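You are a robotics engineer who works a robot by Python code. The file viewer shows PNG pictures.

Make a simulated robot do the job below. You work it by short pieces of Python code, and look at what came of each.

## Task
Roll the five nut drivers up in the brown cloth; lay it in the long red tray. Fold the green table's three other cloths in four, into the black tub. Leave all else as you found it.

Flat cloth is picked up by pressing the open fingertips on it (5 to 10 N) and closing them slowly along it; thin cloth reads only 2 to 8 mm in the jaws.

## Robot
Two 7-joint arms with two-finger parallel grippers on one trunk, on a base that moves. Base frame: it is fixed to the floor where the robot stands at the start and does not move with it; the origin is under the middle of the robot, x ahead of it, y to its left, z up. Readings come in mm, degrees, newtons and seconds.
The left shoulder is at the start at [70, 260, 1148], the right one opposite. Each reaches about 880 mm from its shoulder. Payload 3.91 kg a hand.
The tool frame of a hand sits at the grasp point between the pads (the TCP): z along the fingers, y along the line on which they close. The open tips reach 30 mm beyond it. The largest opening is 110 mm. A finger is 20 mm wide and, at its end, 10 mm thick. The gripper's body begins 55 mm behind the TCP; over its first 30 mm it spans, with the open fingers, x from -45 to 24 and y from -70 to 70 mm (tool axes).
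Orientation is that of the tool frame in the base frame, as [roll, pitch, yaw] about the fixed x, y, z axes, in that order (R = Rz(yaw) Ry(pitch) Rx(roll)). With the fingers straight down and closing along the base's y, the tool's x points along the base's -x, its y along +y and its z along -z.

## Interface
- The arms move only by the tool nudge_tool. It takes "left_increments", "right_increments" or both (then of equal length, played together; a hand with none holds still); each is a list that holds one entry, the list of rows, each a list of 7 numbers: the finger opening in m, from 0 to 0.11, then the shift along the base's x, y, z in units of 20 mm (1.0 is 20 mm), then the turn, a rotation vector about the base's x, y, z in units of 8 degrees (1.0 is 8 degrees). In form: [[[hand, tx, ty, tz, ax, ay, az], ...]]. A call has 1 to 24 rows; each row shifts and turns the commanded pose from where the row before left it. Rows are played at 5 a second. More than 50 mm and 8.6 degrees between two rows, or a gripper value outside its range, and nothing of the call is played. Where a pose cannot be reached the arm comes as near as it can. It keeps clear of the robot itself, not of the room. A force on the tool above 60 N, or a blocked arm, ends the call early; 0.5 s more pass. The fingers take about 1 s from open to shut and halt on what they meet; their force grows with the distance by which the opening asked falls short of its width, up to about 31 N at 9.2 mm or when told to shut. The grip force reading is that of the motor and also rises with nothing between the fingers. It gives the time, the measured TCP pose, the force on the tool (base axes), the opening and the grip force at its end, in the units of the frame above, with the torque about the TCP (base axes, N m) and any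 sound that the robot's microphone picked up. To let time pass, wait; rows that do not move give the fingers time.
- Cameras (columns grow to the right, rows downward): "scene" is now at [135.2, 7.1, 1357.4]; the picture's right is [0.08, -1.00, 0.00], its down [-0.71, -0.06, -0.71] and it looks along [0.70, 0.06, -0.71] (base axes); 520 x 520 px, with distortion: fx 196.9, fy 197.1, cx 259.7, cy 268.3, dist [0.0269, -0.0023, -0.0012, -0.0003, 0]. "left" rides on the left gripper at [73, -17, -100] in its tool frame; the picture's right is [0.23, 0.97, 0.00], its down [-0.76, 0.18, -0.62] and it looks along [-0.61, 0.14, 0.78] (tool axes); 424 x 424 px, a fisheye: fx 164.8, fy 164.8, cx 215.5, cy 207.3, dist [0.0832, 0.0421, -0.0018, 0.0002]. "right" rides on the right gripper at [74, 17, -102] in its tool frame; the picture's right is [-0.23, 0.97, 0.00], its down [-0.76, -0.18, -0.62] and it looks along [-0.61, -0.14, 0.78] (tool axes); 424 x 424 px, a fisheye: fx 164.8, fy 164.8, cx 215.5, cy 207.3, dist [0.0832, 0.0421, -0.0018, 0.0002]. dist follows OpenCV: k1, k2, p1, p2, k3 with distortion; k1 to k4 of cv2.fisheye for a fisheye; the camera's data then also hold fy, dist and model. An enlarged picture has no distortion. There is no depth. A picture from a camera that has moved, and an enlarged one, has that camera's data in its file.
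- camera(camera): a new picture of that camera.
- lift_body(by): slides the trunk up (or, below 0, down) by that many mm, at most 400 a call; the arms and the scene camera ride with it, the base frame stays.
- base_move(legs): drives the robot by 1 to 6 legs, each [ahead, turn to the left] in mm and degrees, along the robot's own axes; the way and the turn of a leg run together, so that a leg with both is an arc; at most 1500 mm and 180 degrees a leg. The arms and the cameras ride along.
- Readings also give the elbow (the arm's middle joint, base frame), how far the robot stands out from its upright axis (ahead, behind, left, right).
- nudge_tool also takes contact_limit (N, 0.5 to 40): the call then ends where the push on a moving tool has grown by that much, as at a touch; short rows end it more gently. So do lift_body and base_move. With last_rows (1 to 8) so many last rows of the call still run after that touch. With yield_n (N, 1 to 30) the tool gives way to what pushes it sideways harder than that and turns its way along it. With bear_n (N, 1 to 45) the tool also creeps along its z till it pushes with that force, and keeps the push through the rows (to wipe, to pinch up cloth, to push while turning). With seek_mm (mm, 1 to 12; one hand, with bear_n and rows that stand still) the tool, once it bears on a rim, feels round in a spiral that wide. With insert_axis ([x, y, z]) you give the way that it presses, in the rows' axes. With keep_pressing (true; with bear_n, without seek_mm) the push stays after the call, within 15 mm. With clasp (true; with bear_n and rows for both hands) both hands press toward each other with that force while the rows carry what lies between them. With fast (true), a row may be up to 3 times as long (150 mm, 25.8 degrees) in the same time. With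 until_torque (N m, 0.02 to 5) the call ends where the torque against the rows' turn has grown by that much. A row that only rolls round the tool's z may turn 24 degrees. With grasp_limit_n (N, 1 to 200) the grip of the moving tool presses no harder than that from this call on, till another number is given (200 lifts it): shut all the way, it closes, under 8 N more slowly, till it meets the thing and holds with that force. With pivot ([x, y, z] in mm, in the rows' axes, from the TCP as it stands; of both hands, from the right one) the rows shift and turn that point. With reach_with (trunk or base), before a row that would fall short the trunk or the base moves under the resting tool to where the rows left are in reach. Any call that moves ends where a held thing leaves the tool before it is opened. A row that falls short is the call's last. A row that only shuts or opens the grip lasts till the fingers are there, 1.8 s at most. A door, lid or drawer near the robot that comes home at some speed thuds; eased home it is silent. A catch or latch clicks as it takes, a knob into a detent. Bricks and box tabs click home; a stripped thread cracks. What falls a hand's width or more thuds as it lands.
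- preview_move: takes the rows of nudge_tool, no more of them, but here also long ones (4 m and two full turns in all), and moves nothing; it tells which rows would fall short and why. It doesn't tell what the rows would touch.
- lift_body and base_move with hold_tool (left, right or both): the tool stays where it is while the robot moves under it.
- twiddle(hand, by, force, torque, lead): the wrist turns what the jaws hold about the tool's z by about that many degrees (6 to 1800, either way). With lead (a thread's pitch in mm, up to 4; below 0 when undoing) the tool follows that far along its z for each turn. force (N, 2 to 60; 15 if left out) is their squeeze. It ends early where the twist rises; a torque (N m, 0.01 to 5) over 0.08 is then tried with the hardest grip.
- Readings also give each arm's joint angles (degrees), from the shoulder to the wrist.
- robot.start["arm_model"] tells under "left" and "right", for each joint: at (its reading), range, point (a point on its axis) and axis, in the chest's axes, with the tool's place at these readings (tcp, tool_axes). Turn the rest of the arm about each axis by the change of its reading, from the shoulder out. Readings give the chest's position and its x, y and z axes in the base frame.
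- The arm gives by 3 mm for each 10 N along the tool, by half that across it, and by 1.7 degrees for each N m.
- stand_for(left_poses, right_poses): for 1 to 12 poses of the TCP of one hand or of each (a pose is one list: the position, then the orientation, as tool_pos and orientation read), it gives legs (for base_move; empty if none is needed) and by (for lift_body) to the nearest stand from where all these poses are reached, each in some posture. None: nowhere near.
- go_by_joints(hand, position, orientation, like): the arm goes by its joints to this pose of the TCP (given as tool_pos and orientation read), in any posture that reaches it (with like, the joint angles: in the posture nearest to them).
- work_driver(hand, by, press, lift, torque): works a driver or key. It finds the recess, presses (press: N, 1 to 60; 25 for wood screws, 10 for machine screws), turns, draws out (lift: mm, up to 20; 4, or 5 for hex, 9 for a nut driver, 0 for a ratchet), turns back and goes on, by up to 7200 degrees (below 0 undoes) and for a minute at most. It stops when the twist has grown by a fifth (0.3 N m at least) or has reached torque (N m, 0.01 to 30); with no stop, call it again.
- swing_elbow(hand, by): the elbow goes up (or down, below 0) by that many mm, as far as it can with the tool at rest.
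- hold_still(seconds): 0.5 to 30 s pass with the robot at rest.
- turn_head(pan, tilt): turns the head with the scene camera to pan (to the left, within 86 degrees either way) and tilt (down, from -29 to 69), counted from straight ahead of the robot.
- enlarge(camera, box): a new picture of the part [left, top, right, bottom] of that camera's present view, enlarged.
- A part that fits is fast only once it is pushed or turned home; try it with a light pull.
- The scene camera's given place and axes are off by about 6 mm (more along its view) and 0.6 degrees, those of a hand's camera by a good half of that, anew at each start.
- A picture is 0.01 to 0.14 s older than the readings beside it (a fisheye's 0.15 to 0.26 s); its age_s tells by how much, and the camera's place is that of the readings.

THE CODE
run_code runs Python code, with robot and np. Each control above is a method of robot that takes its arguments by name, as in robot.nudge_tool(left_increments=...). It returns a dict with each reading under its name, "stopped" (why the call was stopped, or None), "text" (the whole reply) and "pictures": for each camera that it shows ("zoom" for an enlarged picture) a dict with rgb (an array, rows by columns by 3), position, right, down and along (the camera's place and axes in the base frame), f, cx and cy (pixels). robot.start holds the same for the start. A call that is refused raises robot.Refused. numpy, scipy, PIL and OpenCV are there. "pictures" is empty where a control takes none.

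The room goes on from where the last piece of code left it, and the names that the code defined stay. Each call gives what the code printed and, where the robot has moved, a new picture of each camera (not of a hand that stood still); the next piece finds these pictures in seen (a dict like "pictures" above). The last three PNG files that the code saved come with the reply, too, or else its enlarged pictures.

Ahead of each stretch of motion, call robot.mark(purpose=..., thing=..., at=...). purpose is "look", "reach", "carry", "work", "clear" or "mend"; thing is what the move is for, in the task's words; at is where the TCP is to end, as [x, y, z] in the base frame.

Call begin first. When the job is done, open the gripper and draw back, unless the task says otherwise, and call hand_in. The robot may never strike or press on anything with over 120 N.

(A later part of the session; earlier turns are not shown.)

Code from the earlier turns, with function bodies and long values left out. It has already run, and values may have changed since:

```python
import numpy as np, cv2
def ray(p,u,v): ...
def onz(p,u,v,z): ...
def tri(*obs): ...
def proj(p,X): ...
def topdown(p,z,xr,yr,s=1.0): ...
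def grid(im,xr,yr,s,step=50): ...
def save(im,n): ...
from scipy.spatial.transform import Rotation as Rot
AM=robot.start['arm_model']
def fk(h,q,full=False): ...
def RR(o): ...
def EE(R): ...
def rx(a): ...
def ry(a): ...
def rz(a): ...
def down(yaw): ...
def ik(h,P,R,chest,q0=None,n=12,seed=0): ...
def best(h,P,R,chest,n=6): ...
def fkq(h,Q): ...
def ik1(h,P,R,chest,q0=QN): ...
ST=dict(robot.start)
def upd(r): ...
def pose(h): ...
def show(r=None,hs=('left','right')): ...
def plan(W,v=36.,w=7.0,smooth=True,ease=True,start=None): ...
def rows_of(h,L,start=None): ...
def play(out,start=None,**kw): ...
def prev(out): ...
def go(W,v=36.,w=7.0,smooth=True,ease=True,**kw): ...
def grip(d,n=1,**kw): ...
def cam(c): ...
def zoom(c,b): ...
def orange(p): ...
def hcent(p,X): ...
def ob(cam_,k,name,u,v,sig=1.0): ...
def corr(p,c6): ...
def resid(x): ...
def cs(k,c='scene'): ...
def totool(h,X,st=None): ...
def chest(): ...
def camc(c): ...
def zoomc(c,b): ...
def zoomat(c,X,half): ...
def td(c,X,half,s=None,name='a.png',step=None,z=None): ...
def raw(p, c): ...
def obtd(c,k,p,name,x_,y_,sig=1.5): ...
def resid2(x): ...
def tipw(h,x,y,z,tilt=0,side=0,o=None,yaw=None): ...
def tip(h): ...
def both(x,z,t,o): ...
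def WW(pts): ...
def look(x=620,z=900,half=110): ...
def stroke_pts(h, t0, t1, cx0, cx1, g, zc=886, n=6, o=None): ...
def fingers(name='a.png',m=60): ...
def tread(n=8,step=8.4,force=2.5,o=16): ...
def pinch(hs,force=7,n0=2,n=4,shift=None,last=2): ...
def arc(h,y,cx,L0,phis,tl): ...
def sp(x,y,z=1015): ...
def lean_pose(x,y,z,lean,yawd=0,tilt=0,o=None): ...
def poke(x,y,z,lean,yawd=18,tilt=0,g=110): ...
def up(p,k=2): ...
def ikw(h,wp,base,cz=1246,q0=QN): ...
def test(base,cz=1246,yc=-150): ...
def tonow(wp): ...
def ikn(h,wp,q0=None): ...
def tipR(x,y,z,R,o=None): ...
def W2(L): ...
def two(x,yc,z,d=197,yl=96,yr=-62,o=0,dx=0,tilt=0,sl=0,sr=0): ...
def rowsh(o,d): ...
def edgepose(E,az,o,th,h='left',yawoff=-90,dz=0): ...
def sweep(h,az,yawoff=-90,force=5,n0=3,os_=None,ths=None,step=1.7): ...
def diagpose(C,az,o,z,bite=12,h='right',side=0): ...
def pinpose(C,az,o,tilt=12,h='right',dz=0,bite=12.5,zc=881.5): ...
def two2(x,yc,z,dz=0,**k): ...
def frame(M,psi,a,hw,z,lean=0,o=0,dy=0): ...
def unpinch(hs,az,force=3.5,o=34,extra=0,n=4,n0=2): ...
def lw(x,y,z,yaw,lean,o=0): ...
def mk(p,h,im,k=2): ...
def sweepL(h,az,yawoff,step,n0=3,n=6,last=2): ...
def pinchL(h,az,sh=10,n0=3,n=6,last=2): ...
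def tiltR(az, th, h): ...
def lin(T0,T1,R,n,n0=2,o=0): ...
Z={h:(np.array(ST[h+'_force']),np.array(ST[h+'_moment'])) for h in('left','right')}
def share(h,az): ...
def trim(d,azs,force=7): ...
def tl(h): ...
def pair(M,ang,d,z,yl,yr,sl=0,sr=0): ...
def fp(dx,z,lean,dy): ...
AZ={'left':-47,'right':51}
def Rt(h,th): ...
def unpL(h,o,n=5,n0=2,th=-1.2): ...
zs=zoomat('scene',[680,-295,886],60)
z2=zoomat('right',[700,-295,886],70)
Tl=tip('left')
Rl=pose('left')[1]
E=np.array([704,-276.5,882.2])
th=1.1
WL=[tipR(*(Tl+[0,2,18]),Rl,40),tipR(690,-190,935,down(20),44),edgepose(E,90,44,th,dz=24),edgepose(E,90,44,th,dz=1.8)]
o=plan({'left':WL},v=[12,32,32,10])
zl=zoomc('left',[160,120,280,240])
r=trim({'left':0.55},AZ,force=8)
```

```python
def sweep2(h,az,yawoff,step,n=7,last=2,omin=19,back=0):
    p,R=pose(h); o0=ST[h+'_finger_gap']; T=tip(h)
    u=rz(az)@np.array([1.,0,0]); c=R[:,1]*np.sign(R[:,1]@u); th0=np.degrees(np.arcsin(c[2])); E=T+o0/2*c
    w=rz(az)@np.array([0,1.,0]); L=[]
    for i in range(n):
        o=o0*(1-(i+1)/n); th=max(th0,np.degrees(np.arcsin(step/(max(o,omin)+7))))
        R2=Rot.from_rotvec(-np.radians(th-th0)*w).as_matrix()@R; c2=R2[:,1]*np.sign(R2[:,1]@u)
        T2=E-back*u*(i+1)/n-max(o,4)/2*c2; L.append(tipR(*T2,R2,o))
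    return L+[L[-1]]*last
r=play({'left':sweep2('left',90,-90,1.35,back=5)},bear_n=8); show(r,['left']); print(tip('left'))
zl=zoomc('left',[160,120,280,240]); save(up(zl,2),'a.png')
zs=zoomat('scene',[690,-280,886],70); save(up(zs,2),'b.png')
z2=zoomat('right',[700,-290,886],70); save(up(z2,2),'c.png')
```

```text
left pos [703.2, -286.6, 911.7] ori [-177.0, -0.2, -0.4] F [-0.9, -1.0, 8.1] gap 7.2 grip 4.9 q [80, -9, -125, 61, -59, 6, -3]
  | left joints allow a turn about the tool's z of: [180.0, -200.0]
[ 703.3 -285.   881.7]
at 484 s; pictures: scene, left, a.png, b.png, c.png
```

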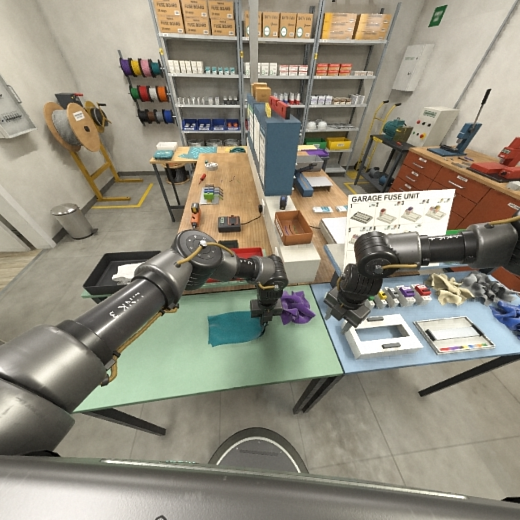

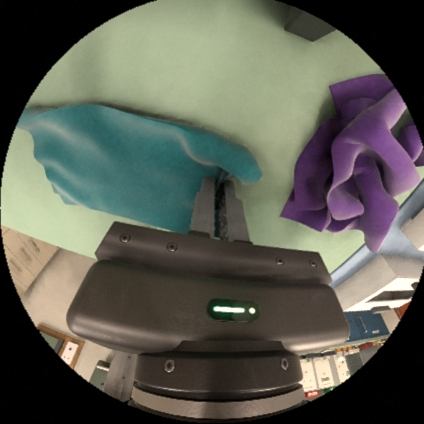

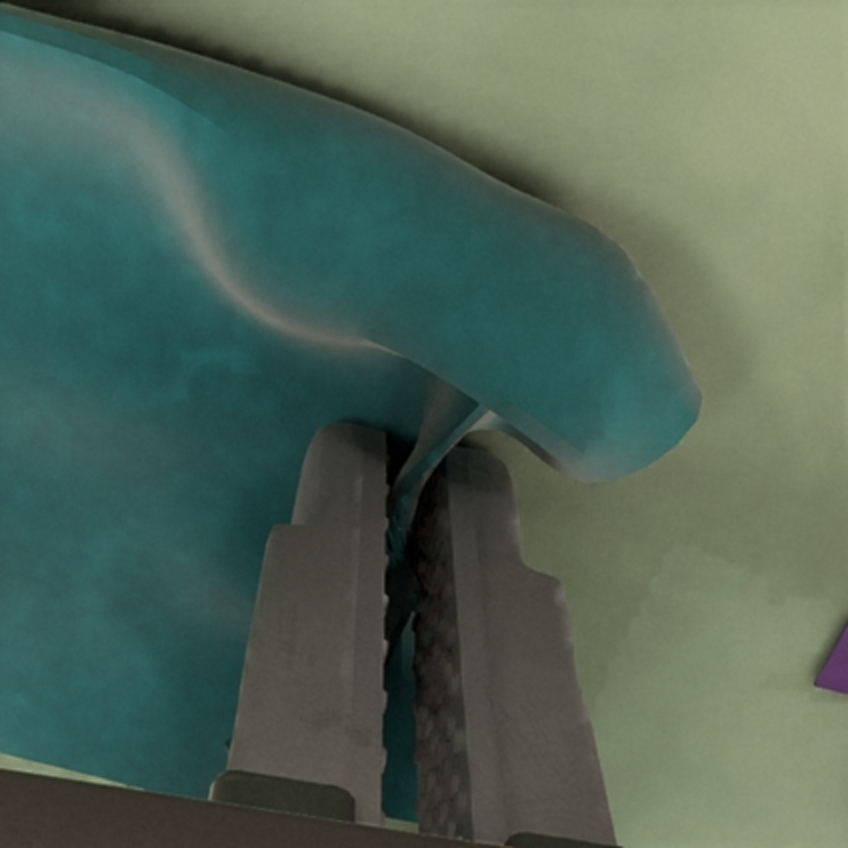

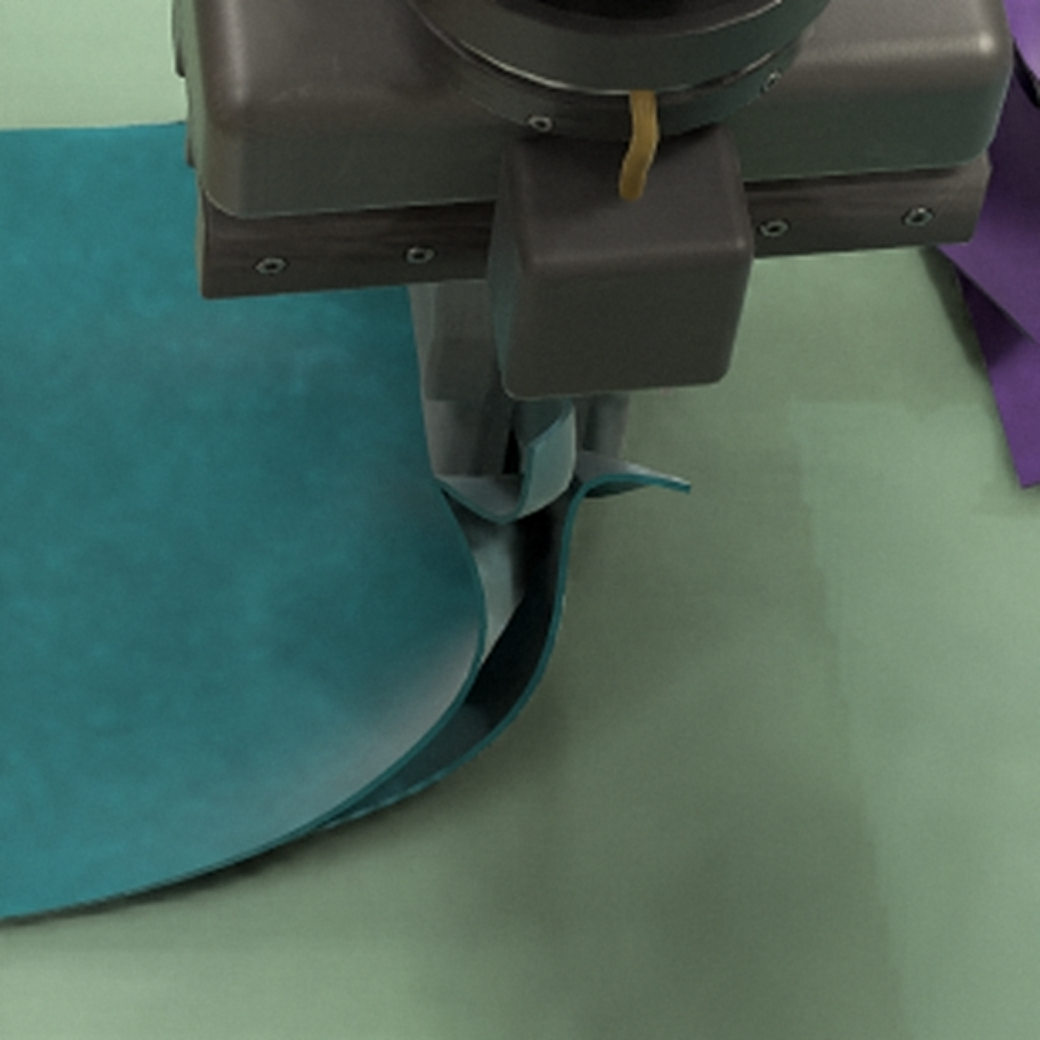

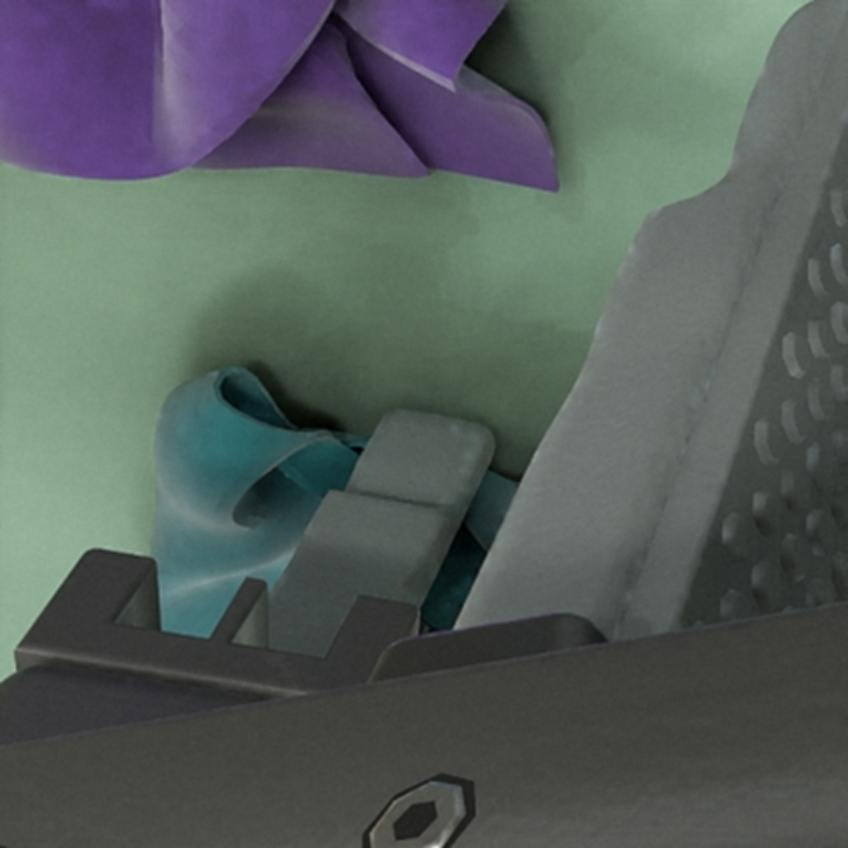

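```python
def sl(x,y,z,lean,o=0): return tipR(x,y,z,rx(-lean)@down(0),o)
pts=[(-275,908,0),(-240,943,9),(-198,956,19),(-160,946,29),(-134,926,38),(-123,912,48)]
o=plan({'left':[sl(703.5,y,z,a) for y,z,a in pts]},v=18,w=6); print(len(o['left']),prev(o))
robot.mark(purpose='work',thing='teal cloth',at=[703.5,-100,932])
r=play(o); show(r,['left']); print(tip('left'))
td('scene',[700,-170,884],130,name='b.png',step=20)
zl=zoomc('left',[140,100,300,260]); save(up(zl,2),'a.png')
```

```text
15 every row is in reach
  left pos [704.0, -98.8, 929.1] ori [131.8, 0.3, 0.1] F [-1.0, -0.1, 0.3] gap 3.1 grip 31.2 q [68, 46, -114, 93, -11, 12, -36]
  | left joints allow a turn about the tool's z of: [150.0, -220.0]
[ 703.9 -121.2  909.1]
at 487 s; pictures: scene, left, b.png, a.png
```

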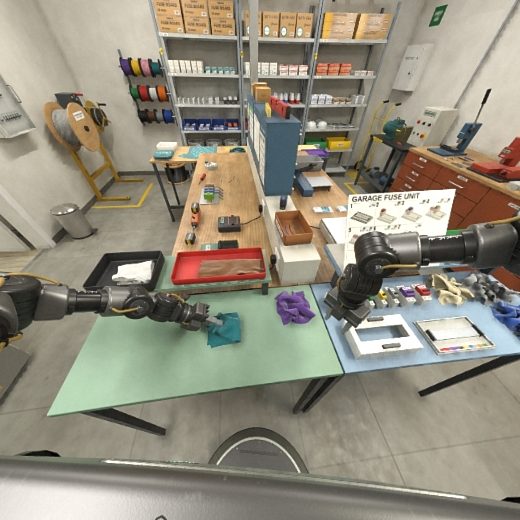

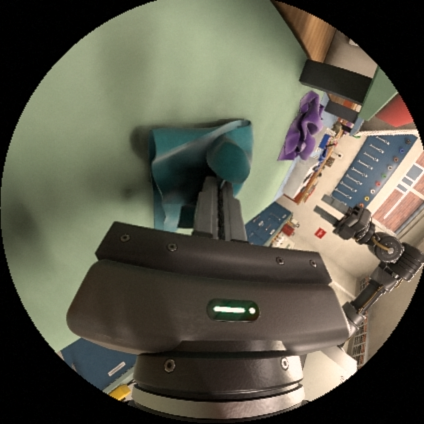

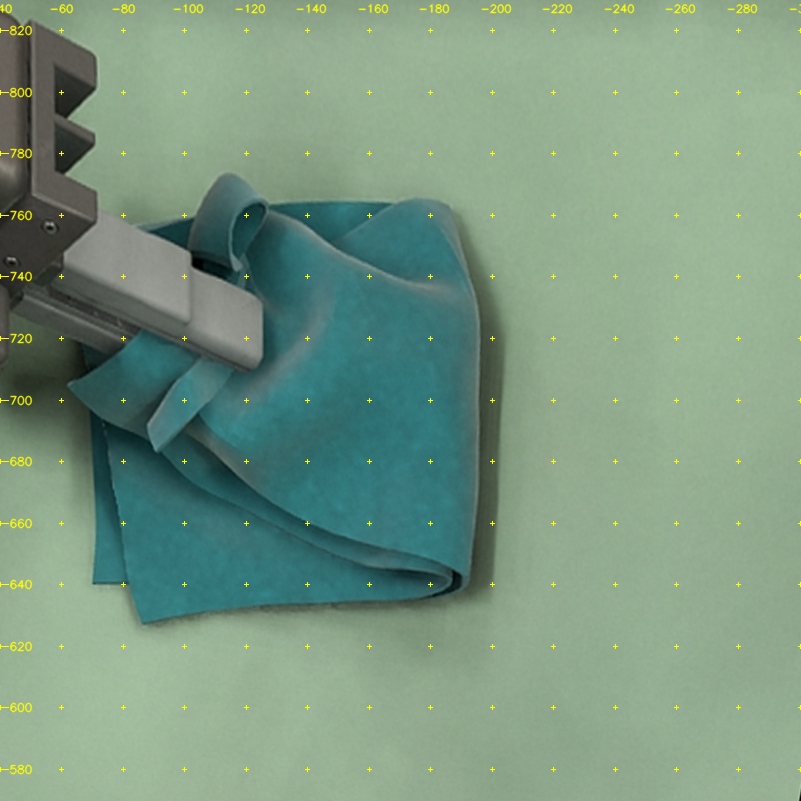

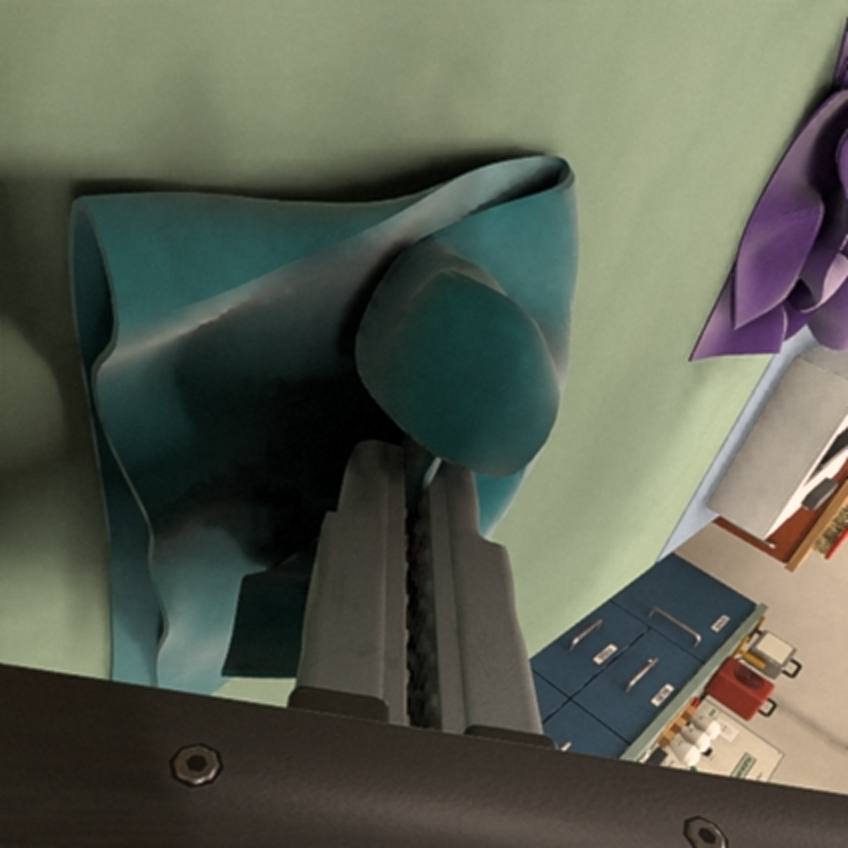

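```python
T=tip('left')
W=[sl(702,-118,903,57,0),sl(702,-116,905,57,12),sl(702,-108,908,57,26),sl(702,-60,912,55,30),sl(700,-45,935,35,40),sl(698,-70,965,6,44)]
o=plan({'left':W},v=[6,2.2,4.5,14,20,22],w=7,smooth=False); print(len(o['left']),prev(o))
robot.mark(purpose='clear',thing='teal cloth',at=[698,-67,995])
r=play(o); show(r,['left']); print(tip('left'))
td('scene',[700,-140,884],100,name='b.png',step=20)
td('left',[700,-130,884],100,name='a.png',step=20)
```

```text
17 every row is in reach
  left pos [697.2, -67.6, 994.6] ori [174.0, 0.1, 0.1] F [-0.8, 0.1, 0.8] gap 43.4 grip 0.1 q [92, 32, -121, 107, -54, -5, -7]
  | left joints allow a turn about the tool's z of: [170.0, -180.0]
[697.2 -70.7 964.8]
at 492 s; pictures: scene, left, b.png, a.png
```

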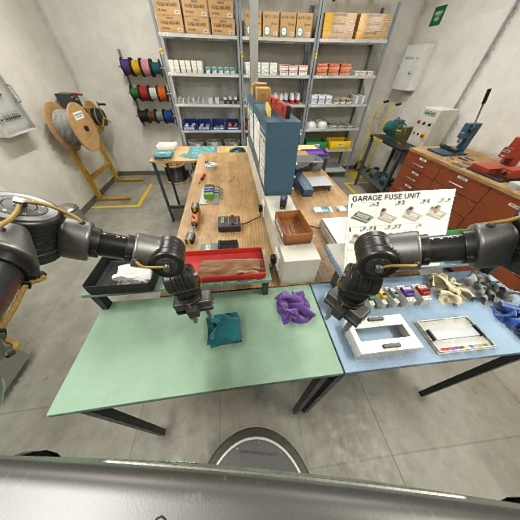

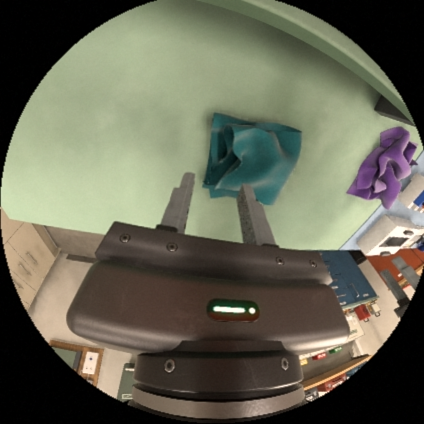

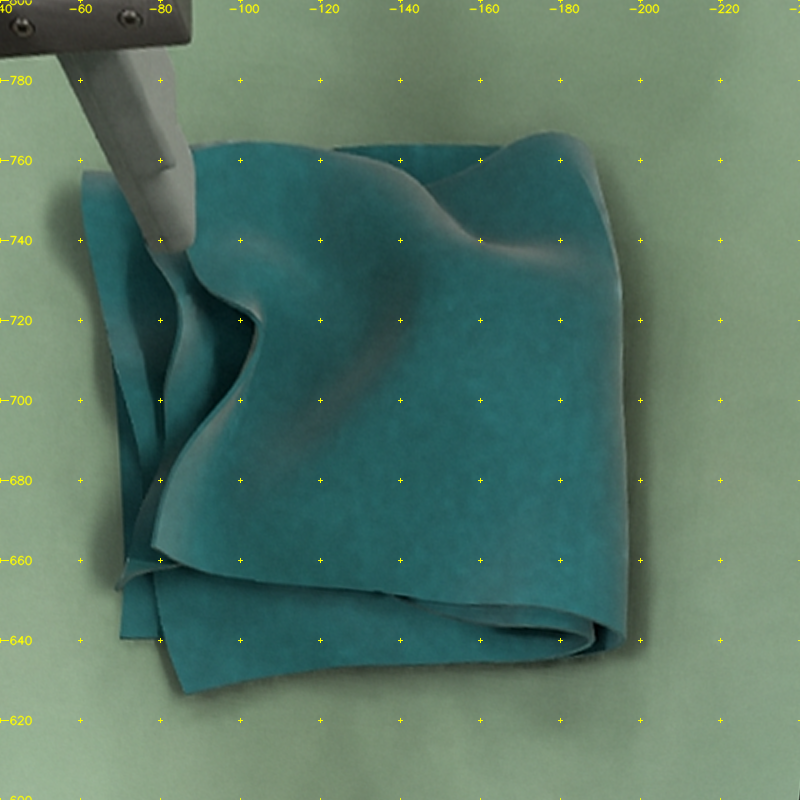

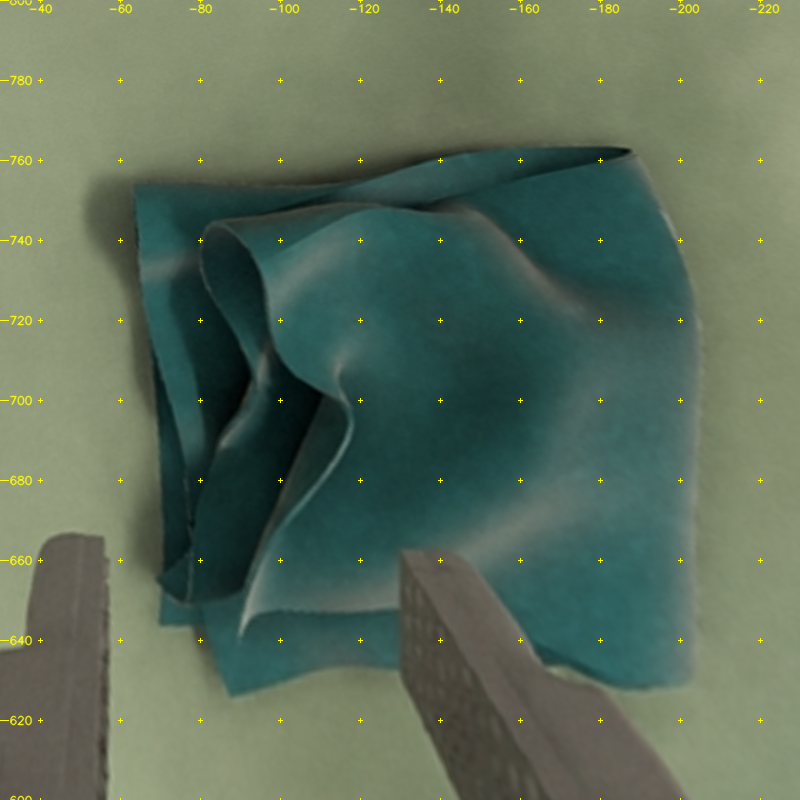

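```python
print(AM['left']['range'])
for y in (-130,-50,30,100,170,240):
    for lean in (30,45):
        wp=lw(515,y,878,90,lean,80); e,m,q=ikn('left',wp)
        print(y,lean,round(e,1),round(m),q.round())
```

```text
[[-66.0, 170.0], [-23.0, 147.0], [-147.0, 147.0], [2.0, 144.0], [-84.0, 84.0], [-115.0, 115.0], [-172.0, 172.0]]
-130 30 0.0 12 [  21.   28.  -81.  126.  -21. -103.   24.]
-130 45 0.0 0 [  31.   23.  -99.  122.  -41. -115.   57.]
-50 30 0.0 12 [  41.   40. -112.  132.   -7.  -97.   33.]
-50 45 0.0 2 [  35.   33. -107.  128.  -45. -113.   69.]
30 30 0.0 9 [  45.   49. -112.  135.  -42.  -90.   66.]
30 45 0.0 3 [  38.   42. -114.  130.  -60. -112.   88.]
100 30 0.0 8 [  60.   40. -139.  135.  -76.  -91.  121.]
100 45 0.0 2 [  47.   45. -131.  129.  -68. -113.  108.]
170 30 0.0 13 [  5.  76. -91. 131.  44. -53. -25.]
170 45 1.8 0 [  53.   45. -147.  125.  -77. -115.  130.]
240 30 0.0 20 [ -0.  85. -86. 124.  34. -40. -12.]
240 45 23.6 0 [  51.   51. -147.  121.  -84. -115.  138.]
at 492 s; pictures: none, as the robot has not moved
```

```python
zs=zoomat('scene',[905,215,1020],125); save(up(zs,2),'a.png')
td('scene',[905,215,1008],130,name='b.png',step=20)
for wp in [lw(955,250,1100,90,20),lw(955,250,1100,90,28),lw(886,250,1022,90,35),lw(860,250,1150,90,26),lw(920,250,1060,90,30)]:
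    e,m,q=ikn('left',wp,[86,25,-139,20,-59,44,21]); print(round(e,1),round(m),q.round())
```

```text
0.0 15 [ 92.  49. -95.  46. -69.   0.   9.]
0.0 24 [ 90.  57. -94.  63. -60.  -6.  16.]
0.0 37 [ 60.  70. -71.  87. -47. -23.  16.]
0.0 14 [ 104.   70. -101.   90.  -70.   -9.   30.]
0.0 28 [ 78.  64. -83.  75. -56. -15.  18.]
at 492 s; pictures: a.png, b.png
```

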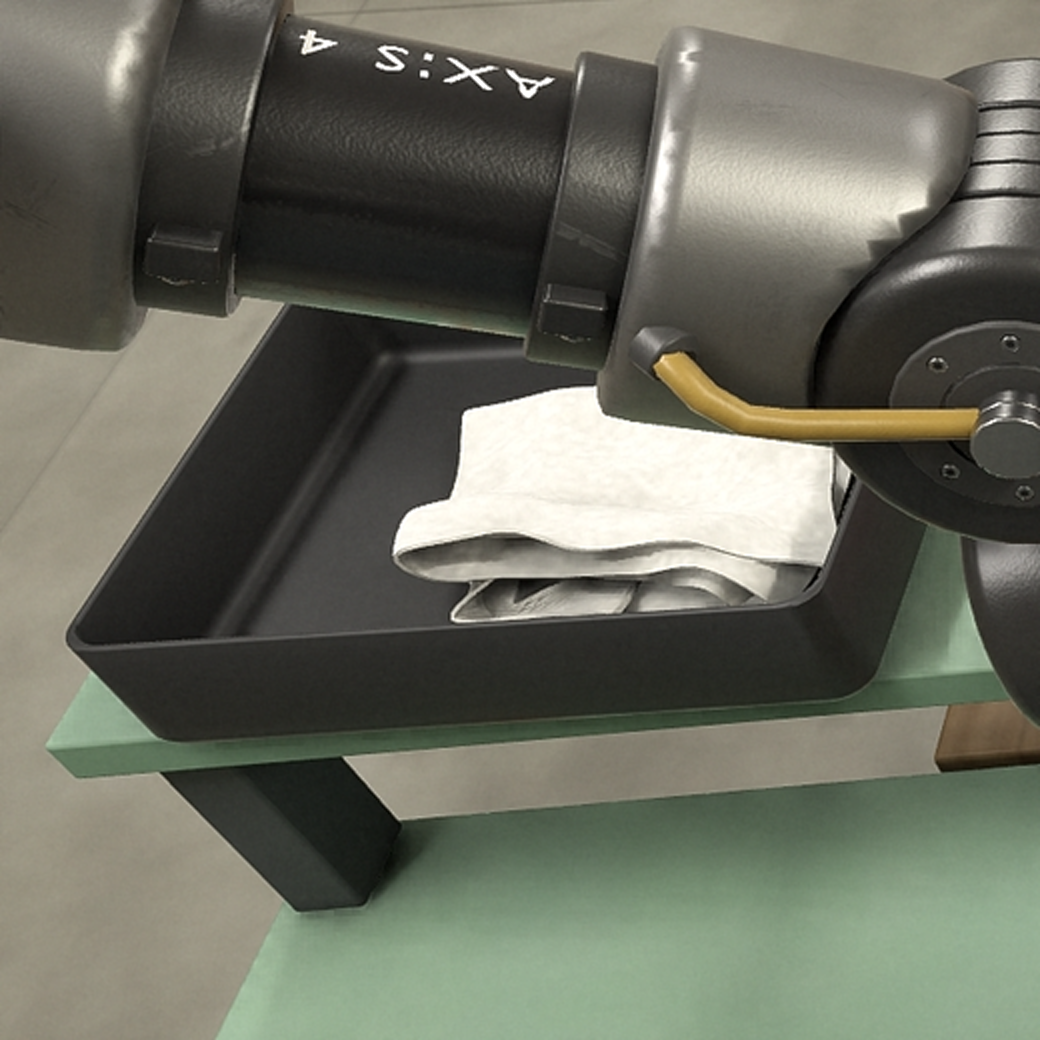

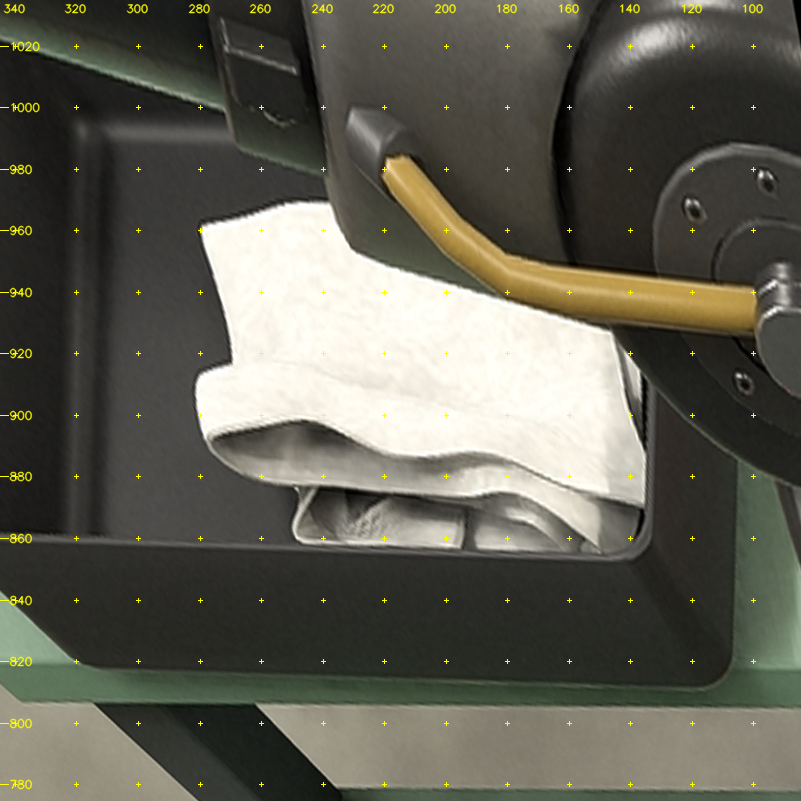

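```python
AZ['left']=-90; th=3.0
E=np.array([696,-118.5,883.6])
WL=[edgepose(E+[0,-14,0],-90,54,th,yawoff=90,dz=36),edgepose(E+[0,-10,0],-90,54,th,yawoff=90,dz=16),edgepose(E,-90,54,th,yawoff=90,dz=7),edgepose(E,-90,54,th,yawoff=90,dz=2)]
o=plan({'left':WL},v=[24,14,9,6],smooth=False); print(len(o['left']),prev(o))
robot.mark(purpose='reach',thing='teal cloth',at=[float(a) for a in WL[-1][0]])
r=play(o); show(r,['left'])
Z['left']=(np.array(ST['left_force']),np.array(ST['left_moment']))
r=grip({'left':54},n=3,bear_n=8,keep_pressing=True); show(r,['left'])
print(share('left',-90),tl('left'),tip('left'))
zl=zoomc('left',[155,115,285,245]); save(mk(zl,'left',up(zl,2)),'a.png')
zs=zoomat('scene',[695,-120,886],80); save(up(zs,2),'b.png')
```

```text
8 every row is in reach
  left pos [696.6, -90.2, 913.7] ori [177.2, 0.0, 0.0] F [-0.6, -0.1, 1.1] gap 53.8 grip 0.2 q [83, 24, -124, 95, -50, -8, -9]
  | left joints allow a turn about the tool's z of: [170.0, -190.0]
  left pos [696.5, -90.8, 912.3] ori [177.0, -0.1, 0.1] F [-0.8, 0.7, 6.5] gap 53.5 grip 0.1 q [83, 24, -124, 94, -50, -8, -9]
  | left joints allow a turn about the tool's z of: [170.0, -190.0]
(26.7, array([-0.2,  0.8,  5.4])) 3.0 [696.6 -92.4 882.3]
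at 495 s; pictures: scene, left, a.png, b.png
```

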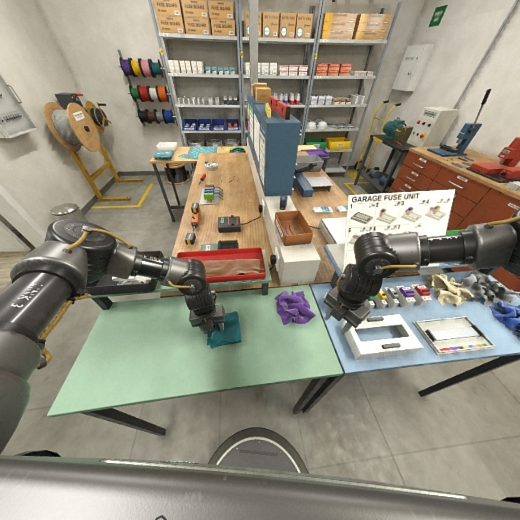

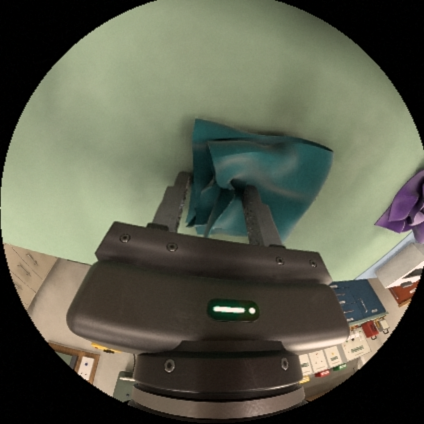

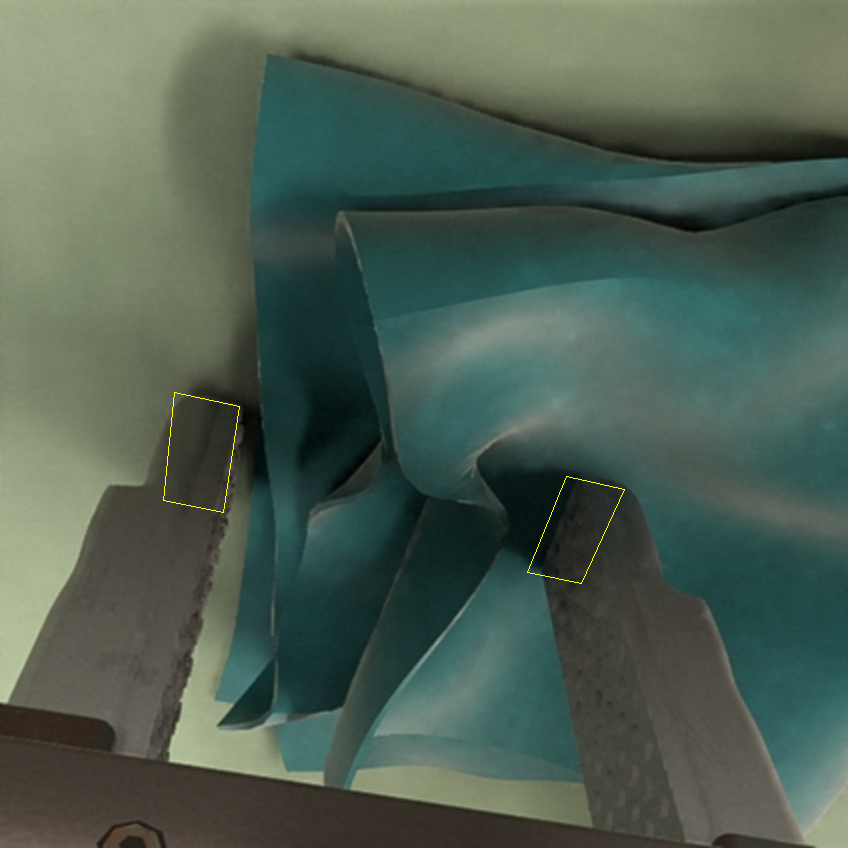

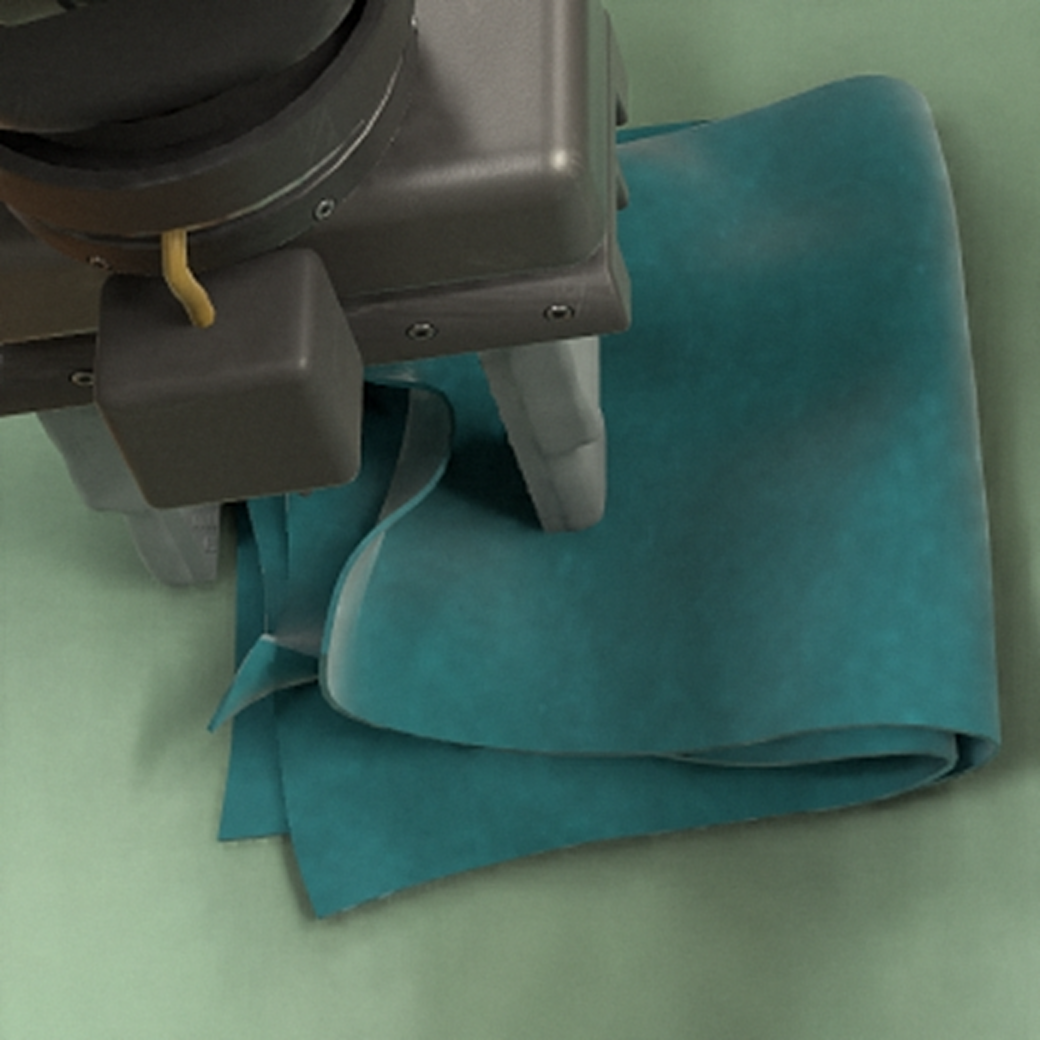

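```python
r=trim({'left':0.7},AZ,force=8)
print(share('left',-90),tl('left'),tip('left'))
```

```text
(6.6, array([1. , 0.7, 4.7])) 3.4 [696.6 -92.5 882.5]
at 496 s; pictures: scene
```

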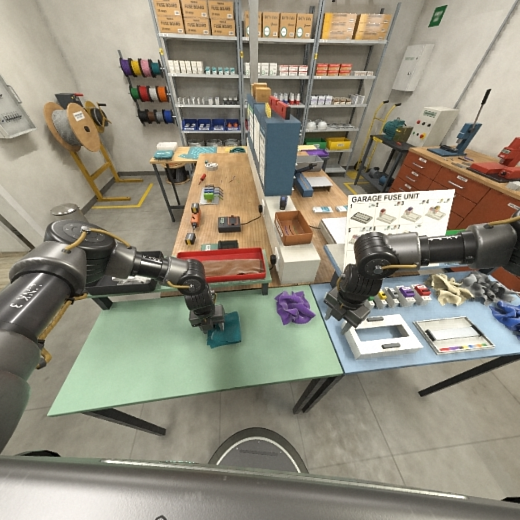

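```python
r=play({'left':sweep2('left',-90,90,3.5,n=8,back=3,omin=20,last=1)},bear_n=8); show(r,['left']); print(tip('left'))
zl=zoomc('left',[155,115,285,245]); save(up(zl,2),'a.png')
zs=zoomat('scene',[695,-120,886],80); save(up(zs,2),'b.png')
```

```text
left pos [696.3, -109.1, 912.8] ori [172.3, -0.1, 0.2] F [-0.7, 1.8, 6.3] gap 7.7 grip 20.2 q [81, 25, -122, 95, -47, -9, -11]
  | left joints allow a turn about the tool's z of: [170.0, -200.0]
[ 696.4 -113.1  883.1]
at 498 s; pictures: scene, left, a.png, b.png
```

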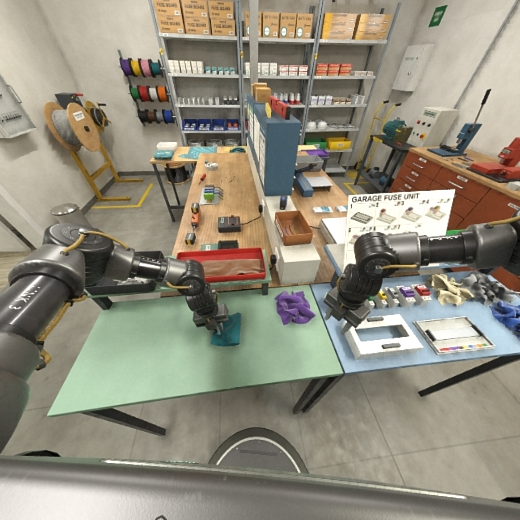

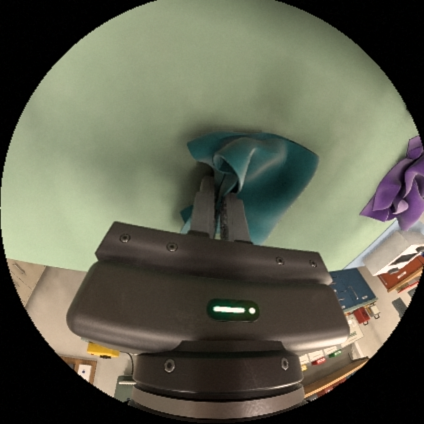

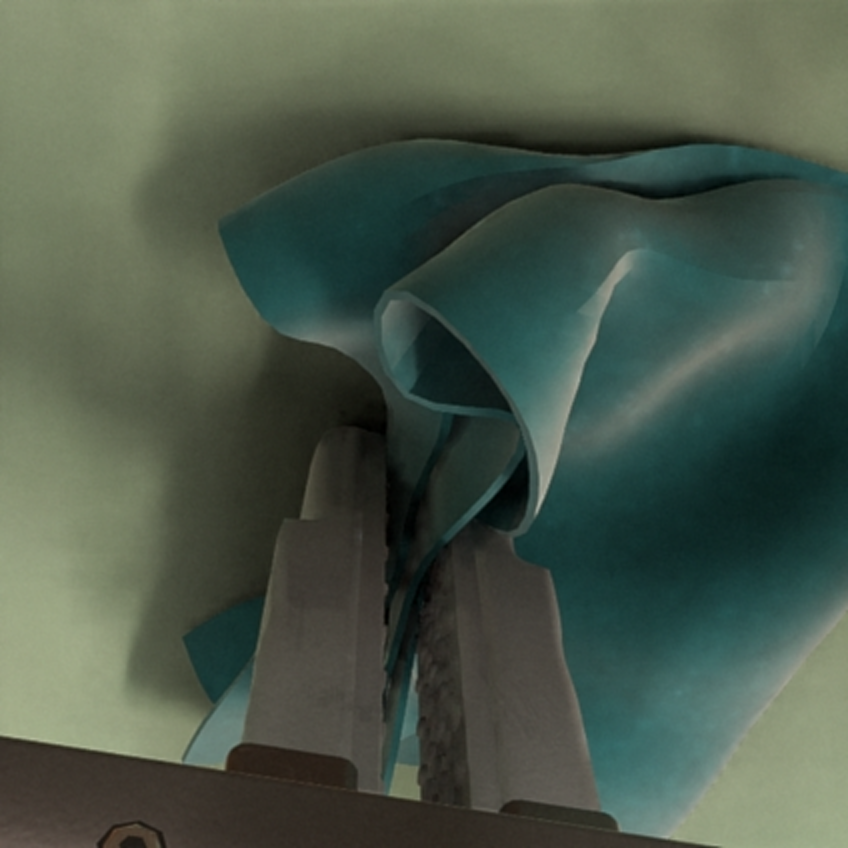

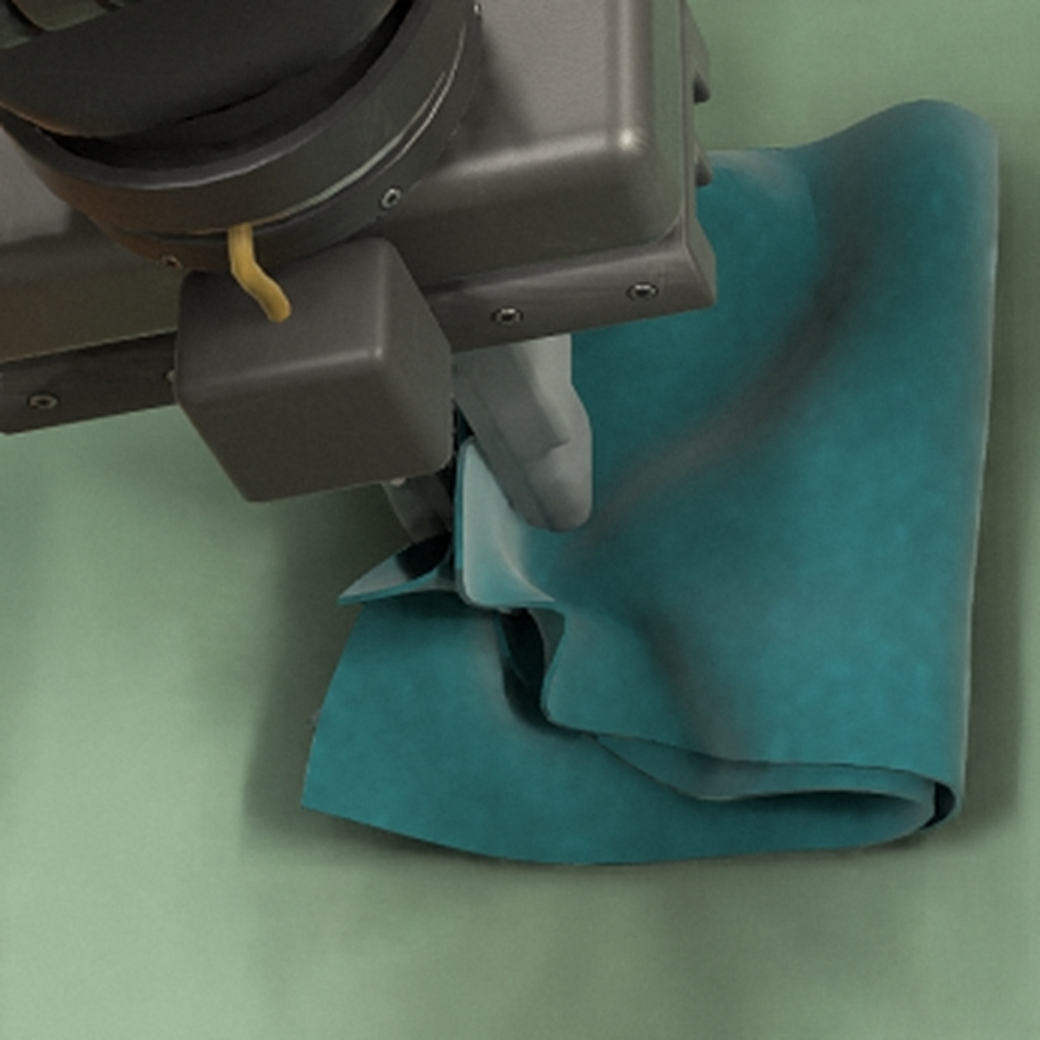

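```python
W=[lw(696,-112,905,0,10,0),lw(692,-100,985,8,18,0),lw(725,60,1110,50,24,0),lw(800,200,1170,82,26,0),lw(905,245,1150,90,26,0)]
o=plan({'left':W},v=[12,28,36,36,30]); print(len(o['left']),prev(o))
robot.mark(purpose='carry',thing='teal cloth',at=[873,245,1050])
r=play(o); show(r,['left']); print(tip('left'))
zl=zoomc('left',[130,70,310,250]); save(up(zl,2),'a.png')
zs=zoomat('scene',[905,230,1070],120); save(up(zs,2),'b.png')
```

```text
21 every row is in reach
  left pos [891.5, 244.8, 1174.1] ori [154.0, 0.0, 89.7] F [-0.7, 0.0, 0.5] gap 6.7 grip 17.3 q [109, 62, -115, 80, -60, -2, 29]
  | left joints allow a turn about the tool's z of: [210.0, -150.0]
[ 904.7  244.7 1147.1]
at 502 s; pictures: scene, left, a.png, b.png
```

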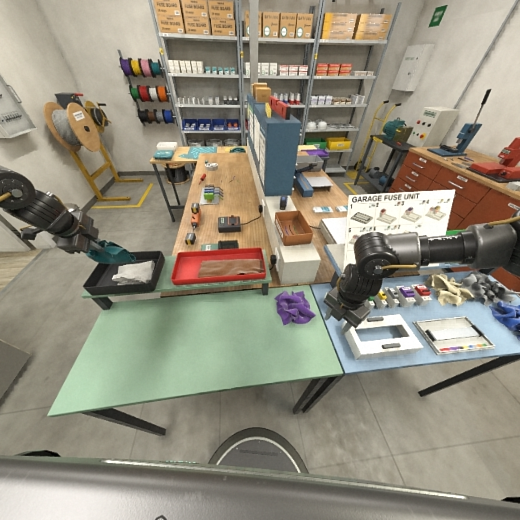

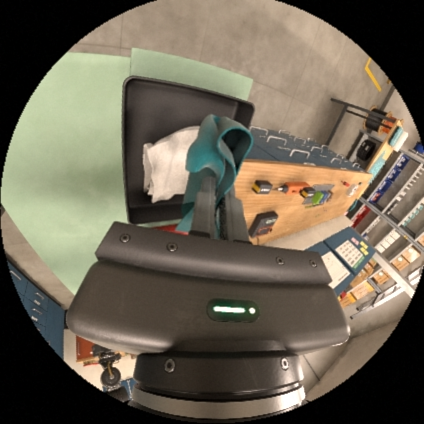

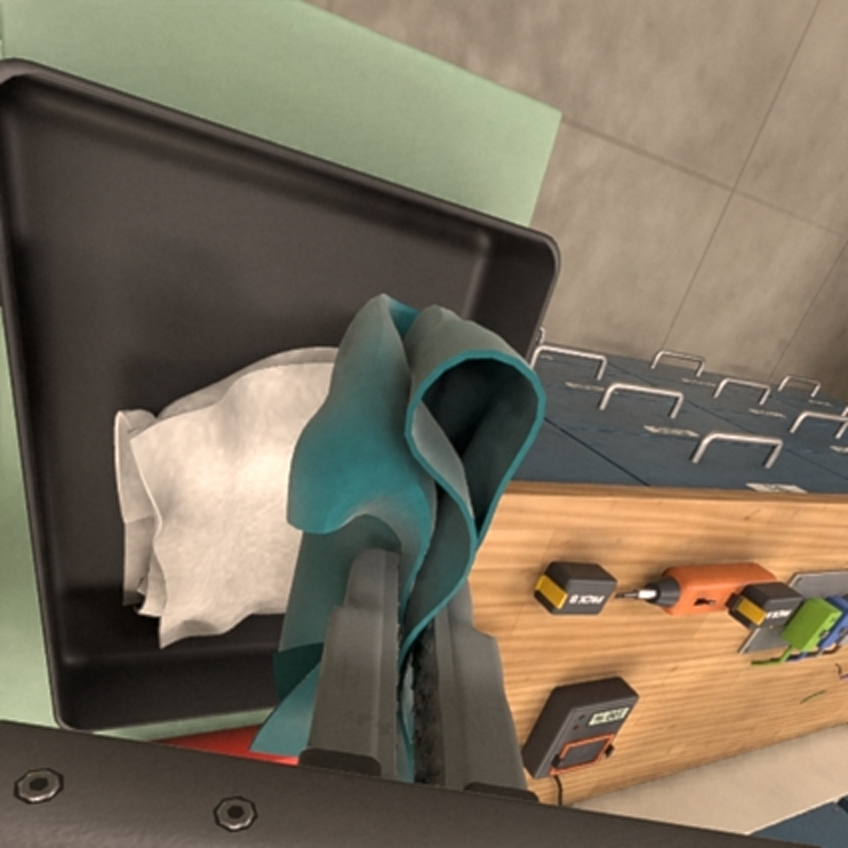

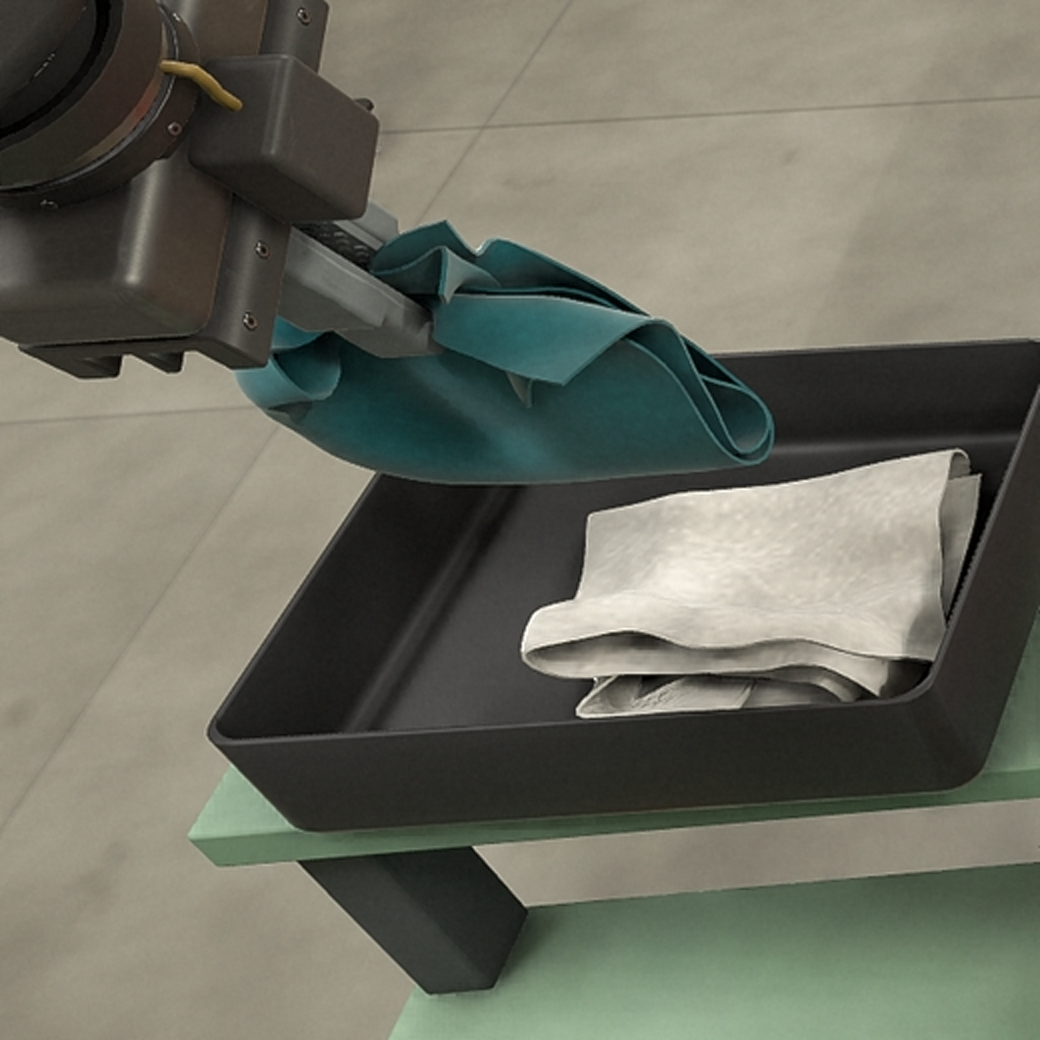

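```python
W=[lw(934,245,1100,90,28,0),lw(929,245,1074,90,32,0),lw(913,245,1050,90,36,0),lw(901,245,1034,90,38,0)]
o=plan({'left':W},v=[20,12,11,9]); print(len(o['left']),prev(o))
r=play(o); show(r,['left']); print(tip('left'))
zl=zoomc('left',[130,70,310,250]); save(up(zl,2),'a.png')
zs=zoomat('scene',[905,230,1025],120); save(up(zs,2),'b.png')
```

```text
12 every row is in reach
  left pos [882.4, 244.6, 1058.2] ori [142.2, -0.4, 90.1] F [-0.6, 0.1, 0.9] gap 6.7 grip 17.5 q [90, 67, -115, 88, -32, -18, 26]
  | left joints allow a turn about the tool's z of: [210.0, -150.0]
[ 900.8  244.8 1034.5]
at 505 s; pictures: scene, left, a.png, b.png
```

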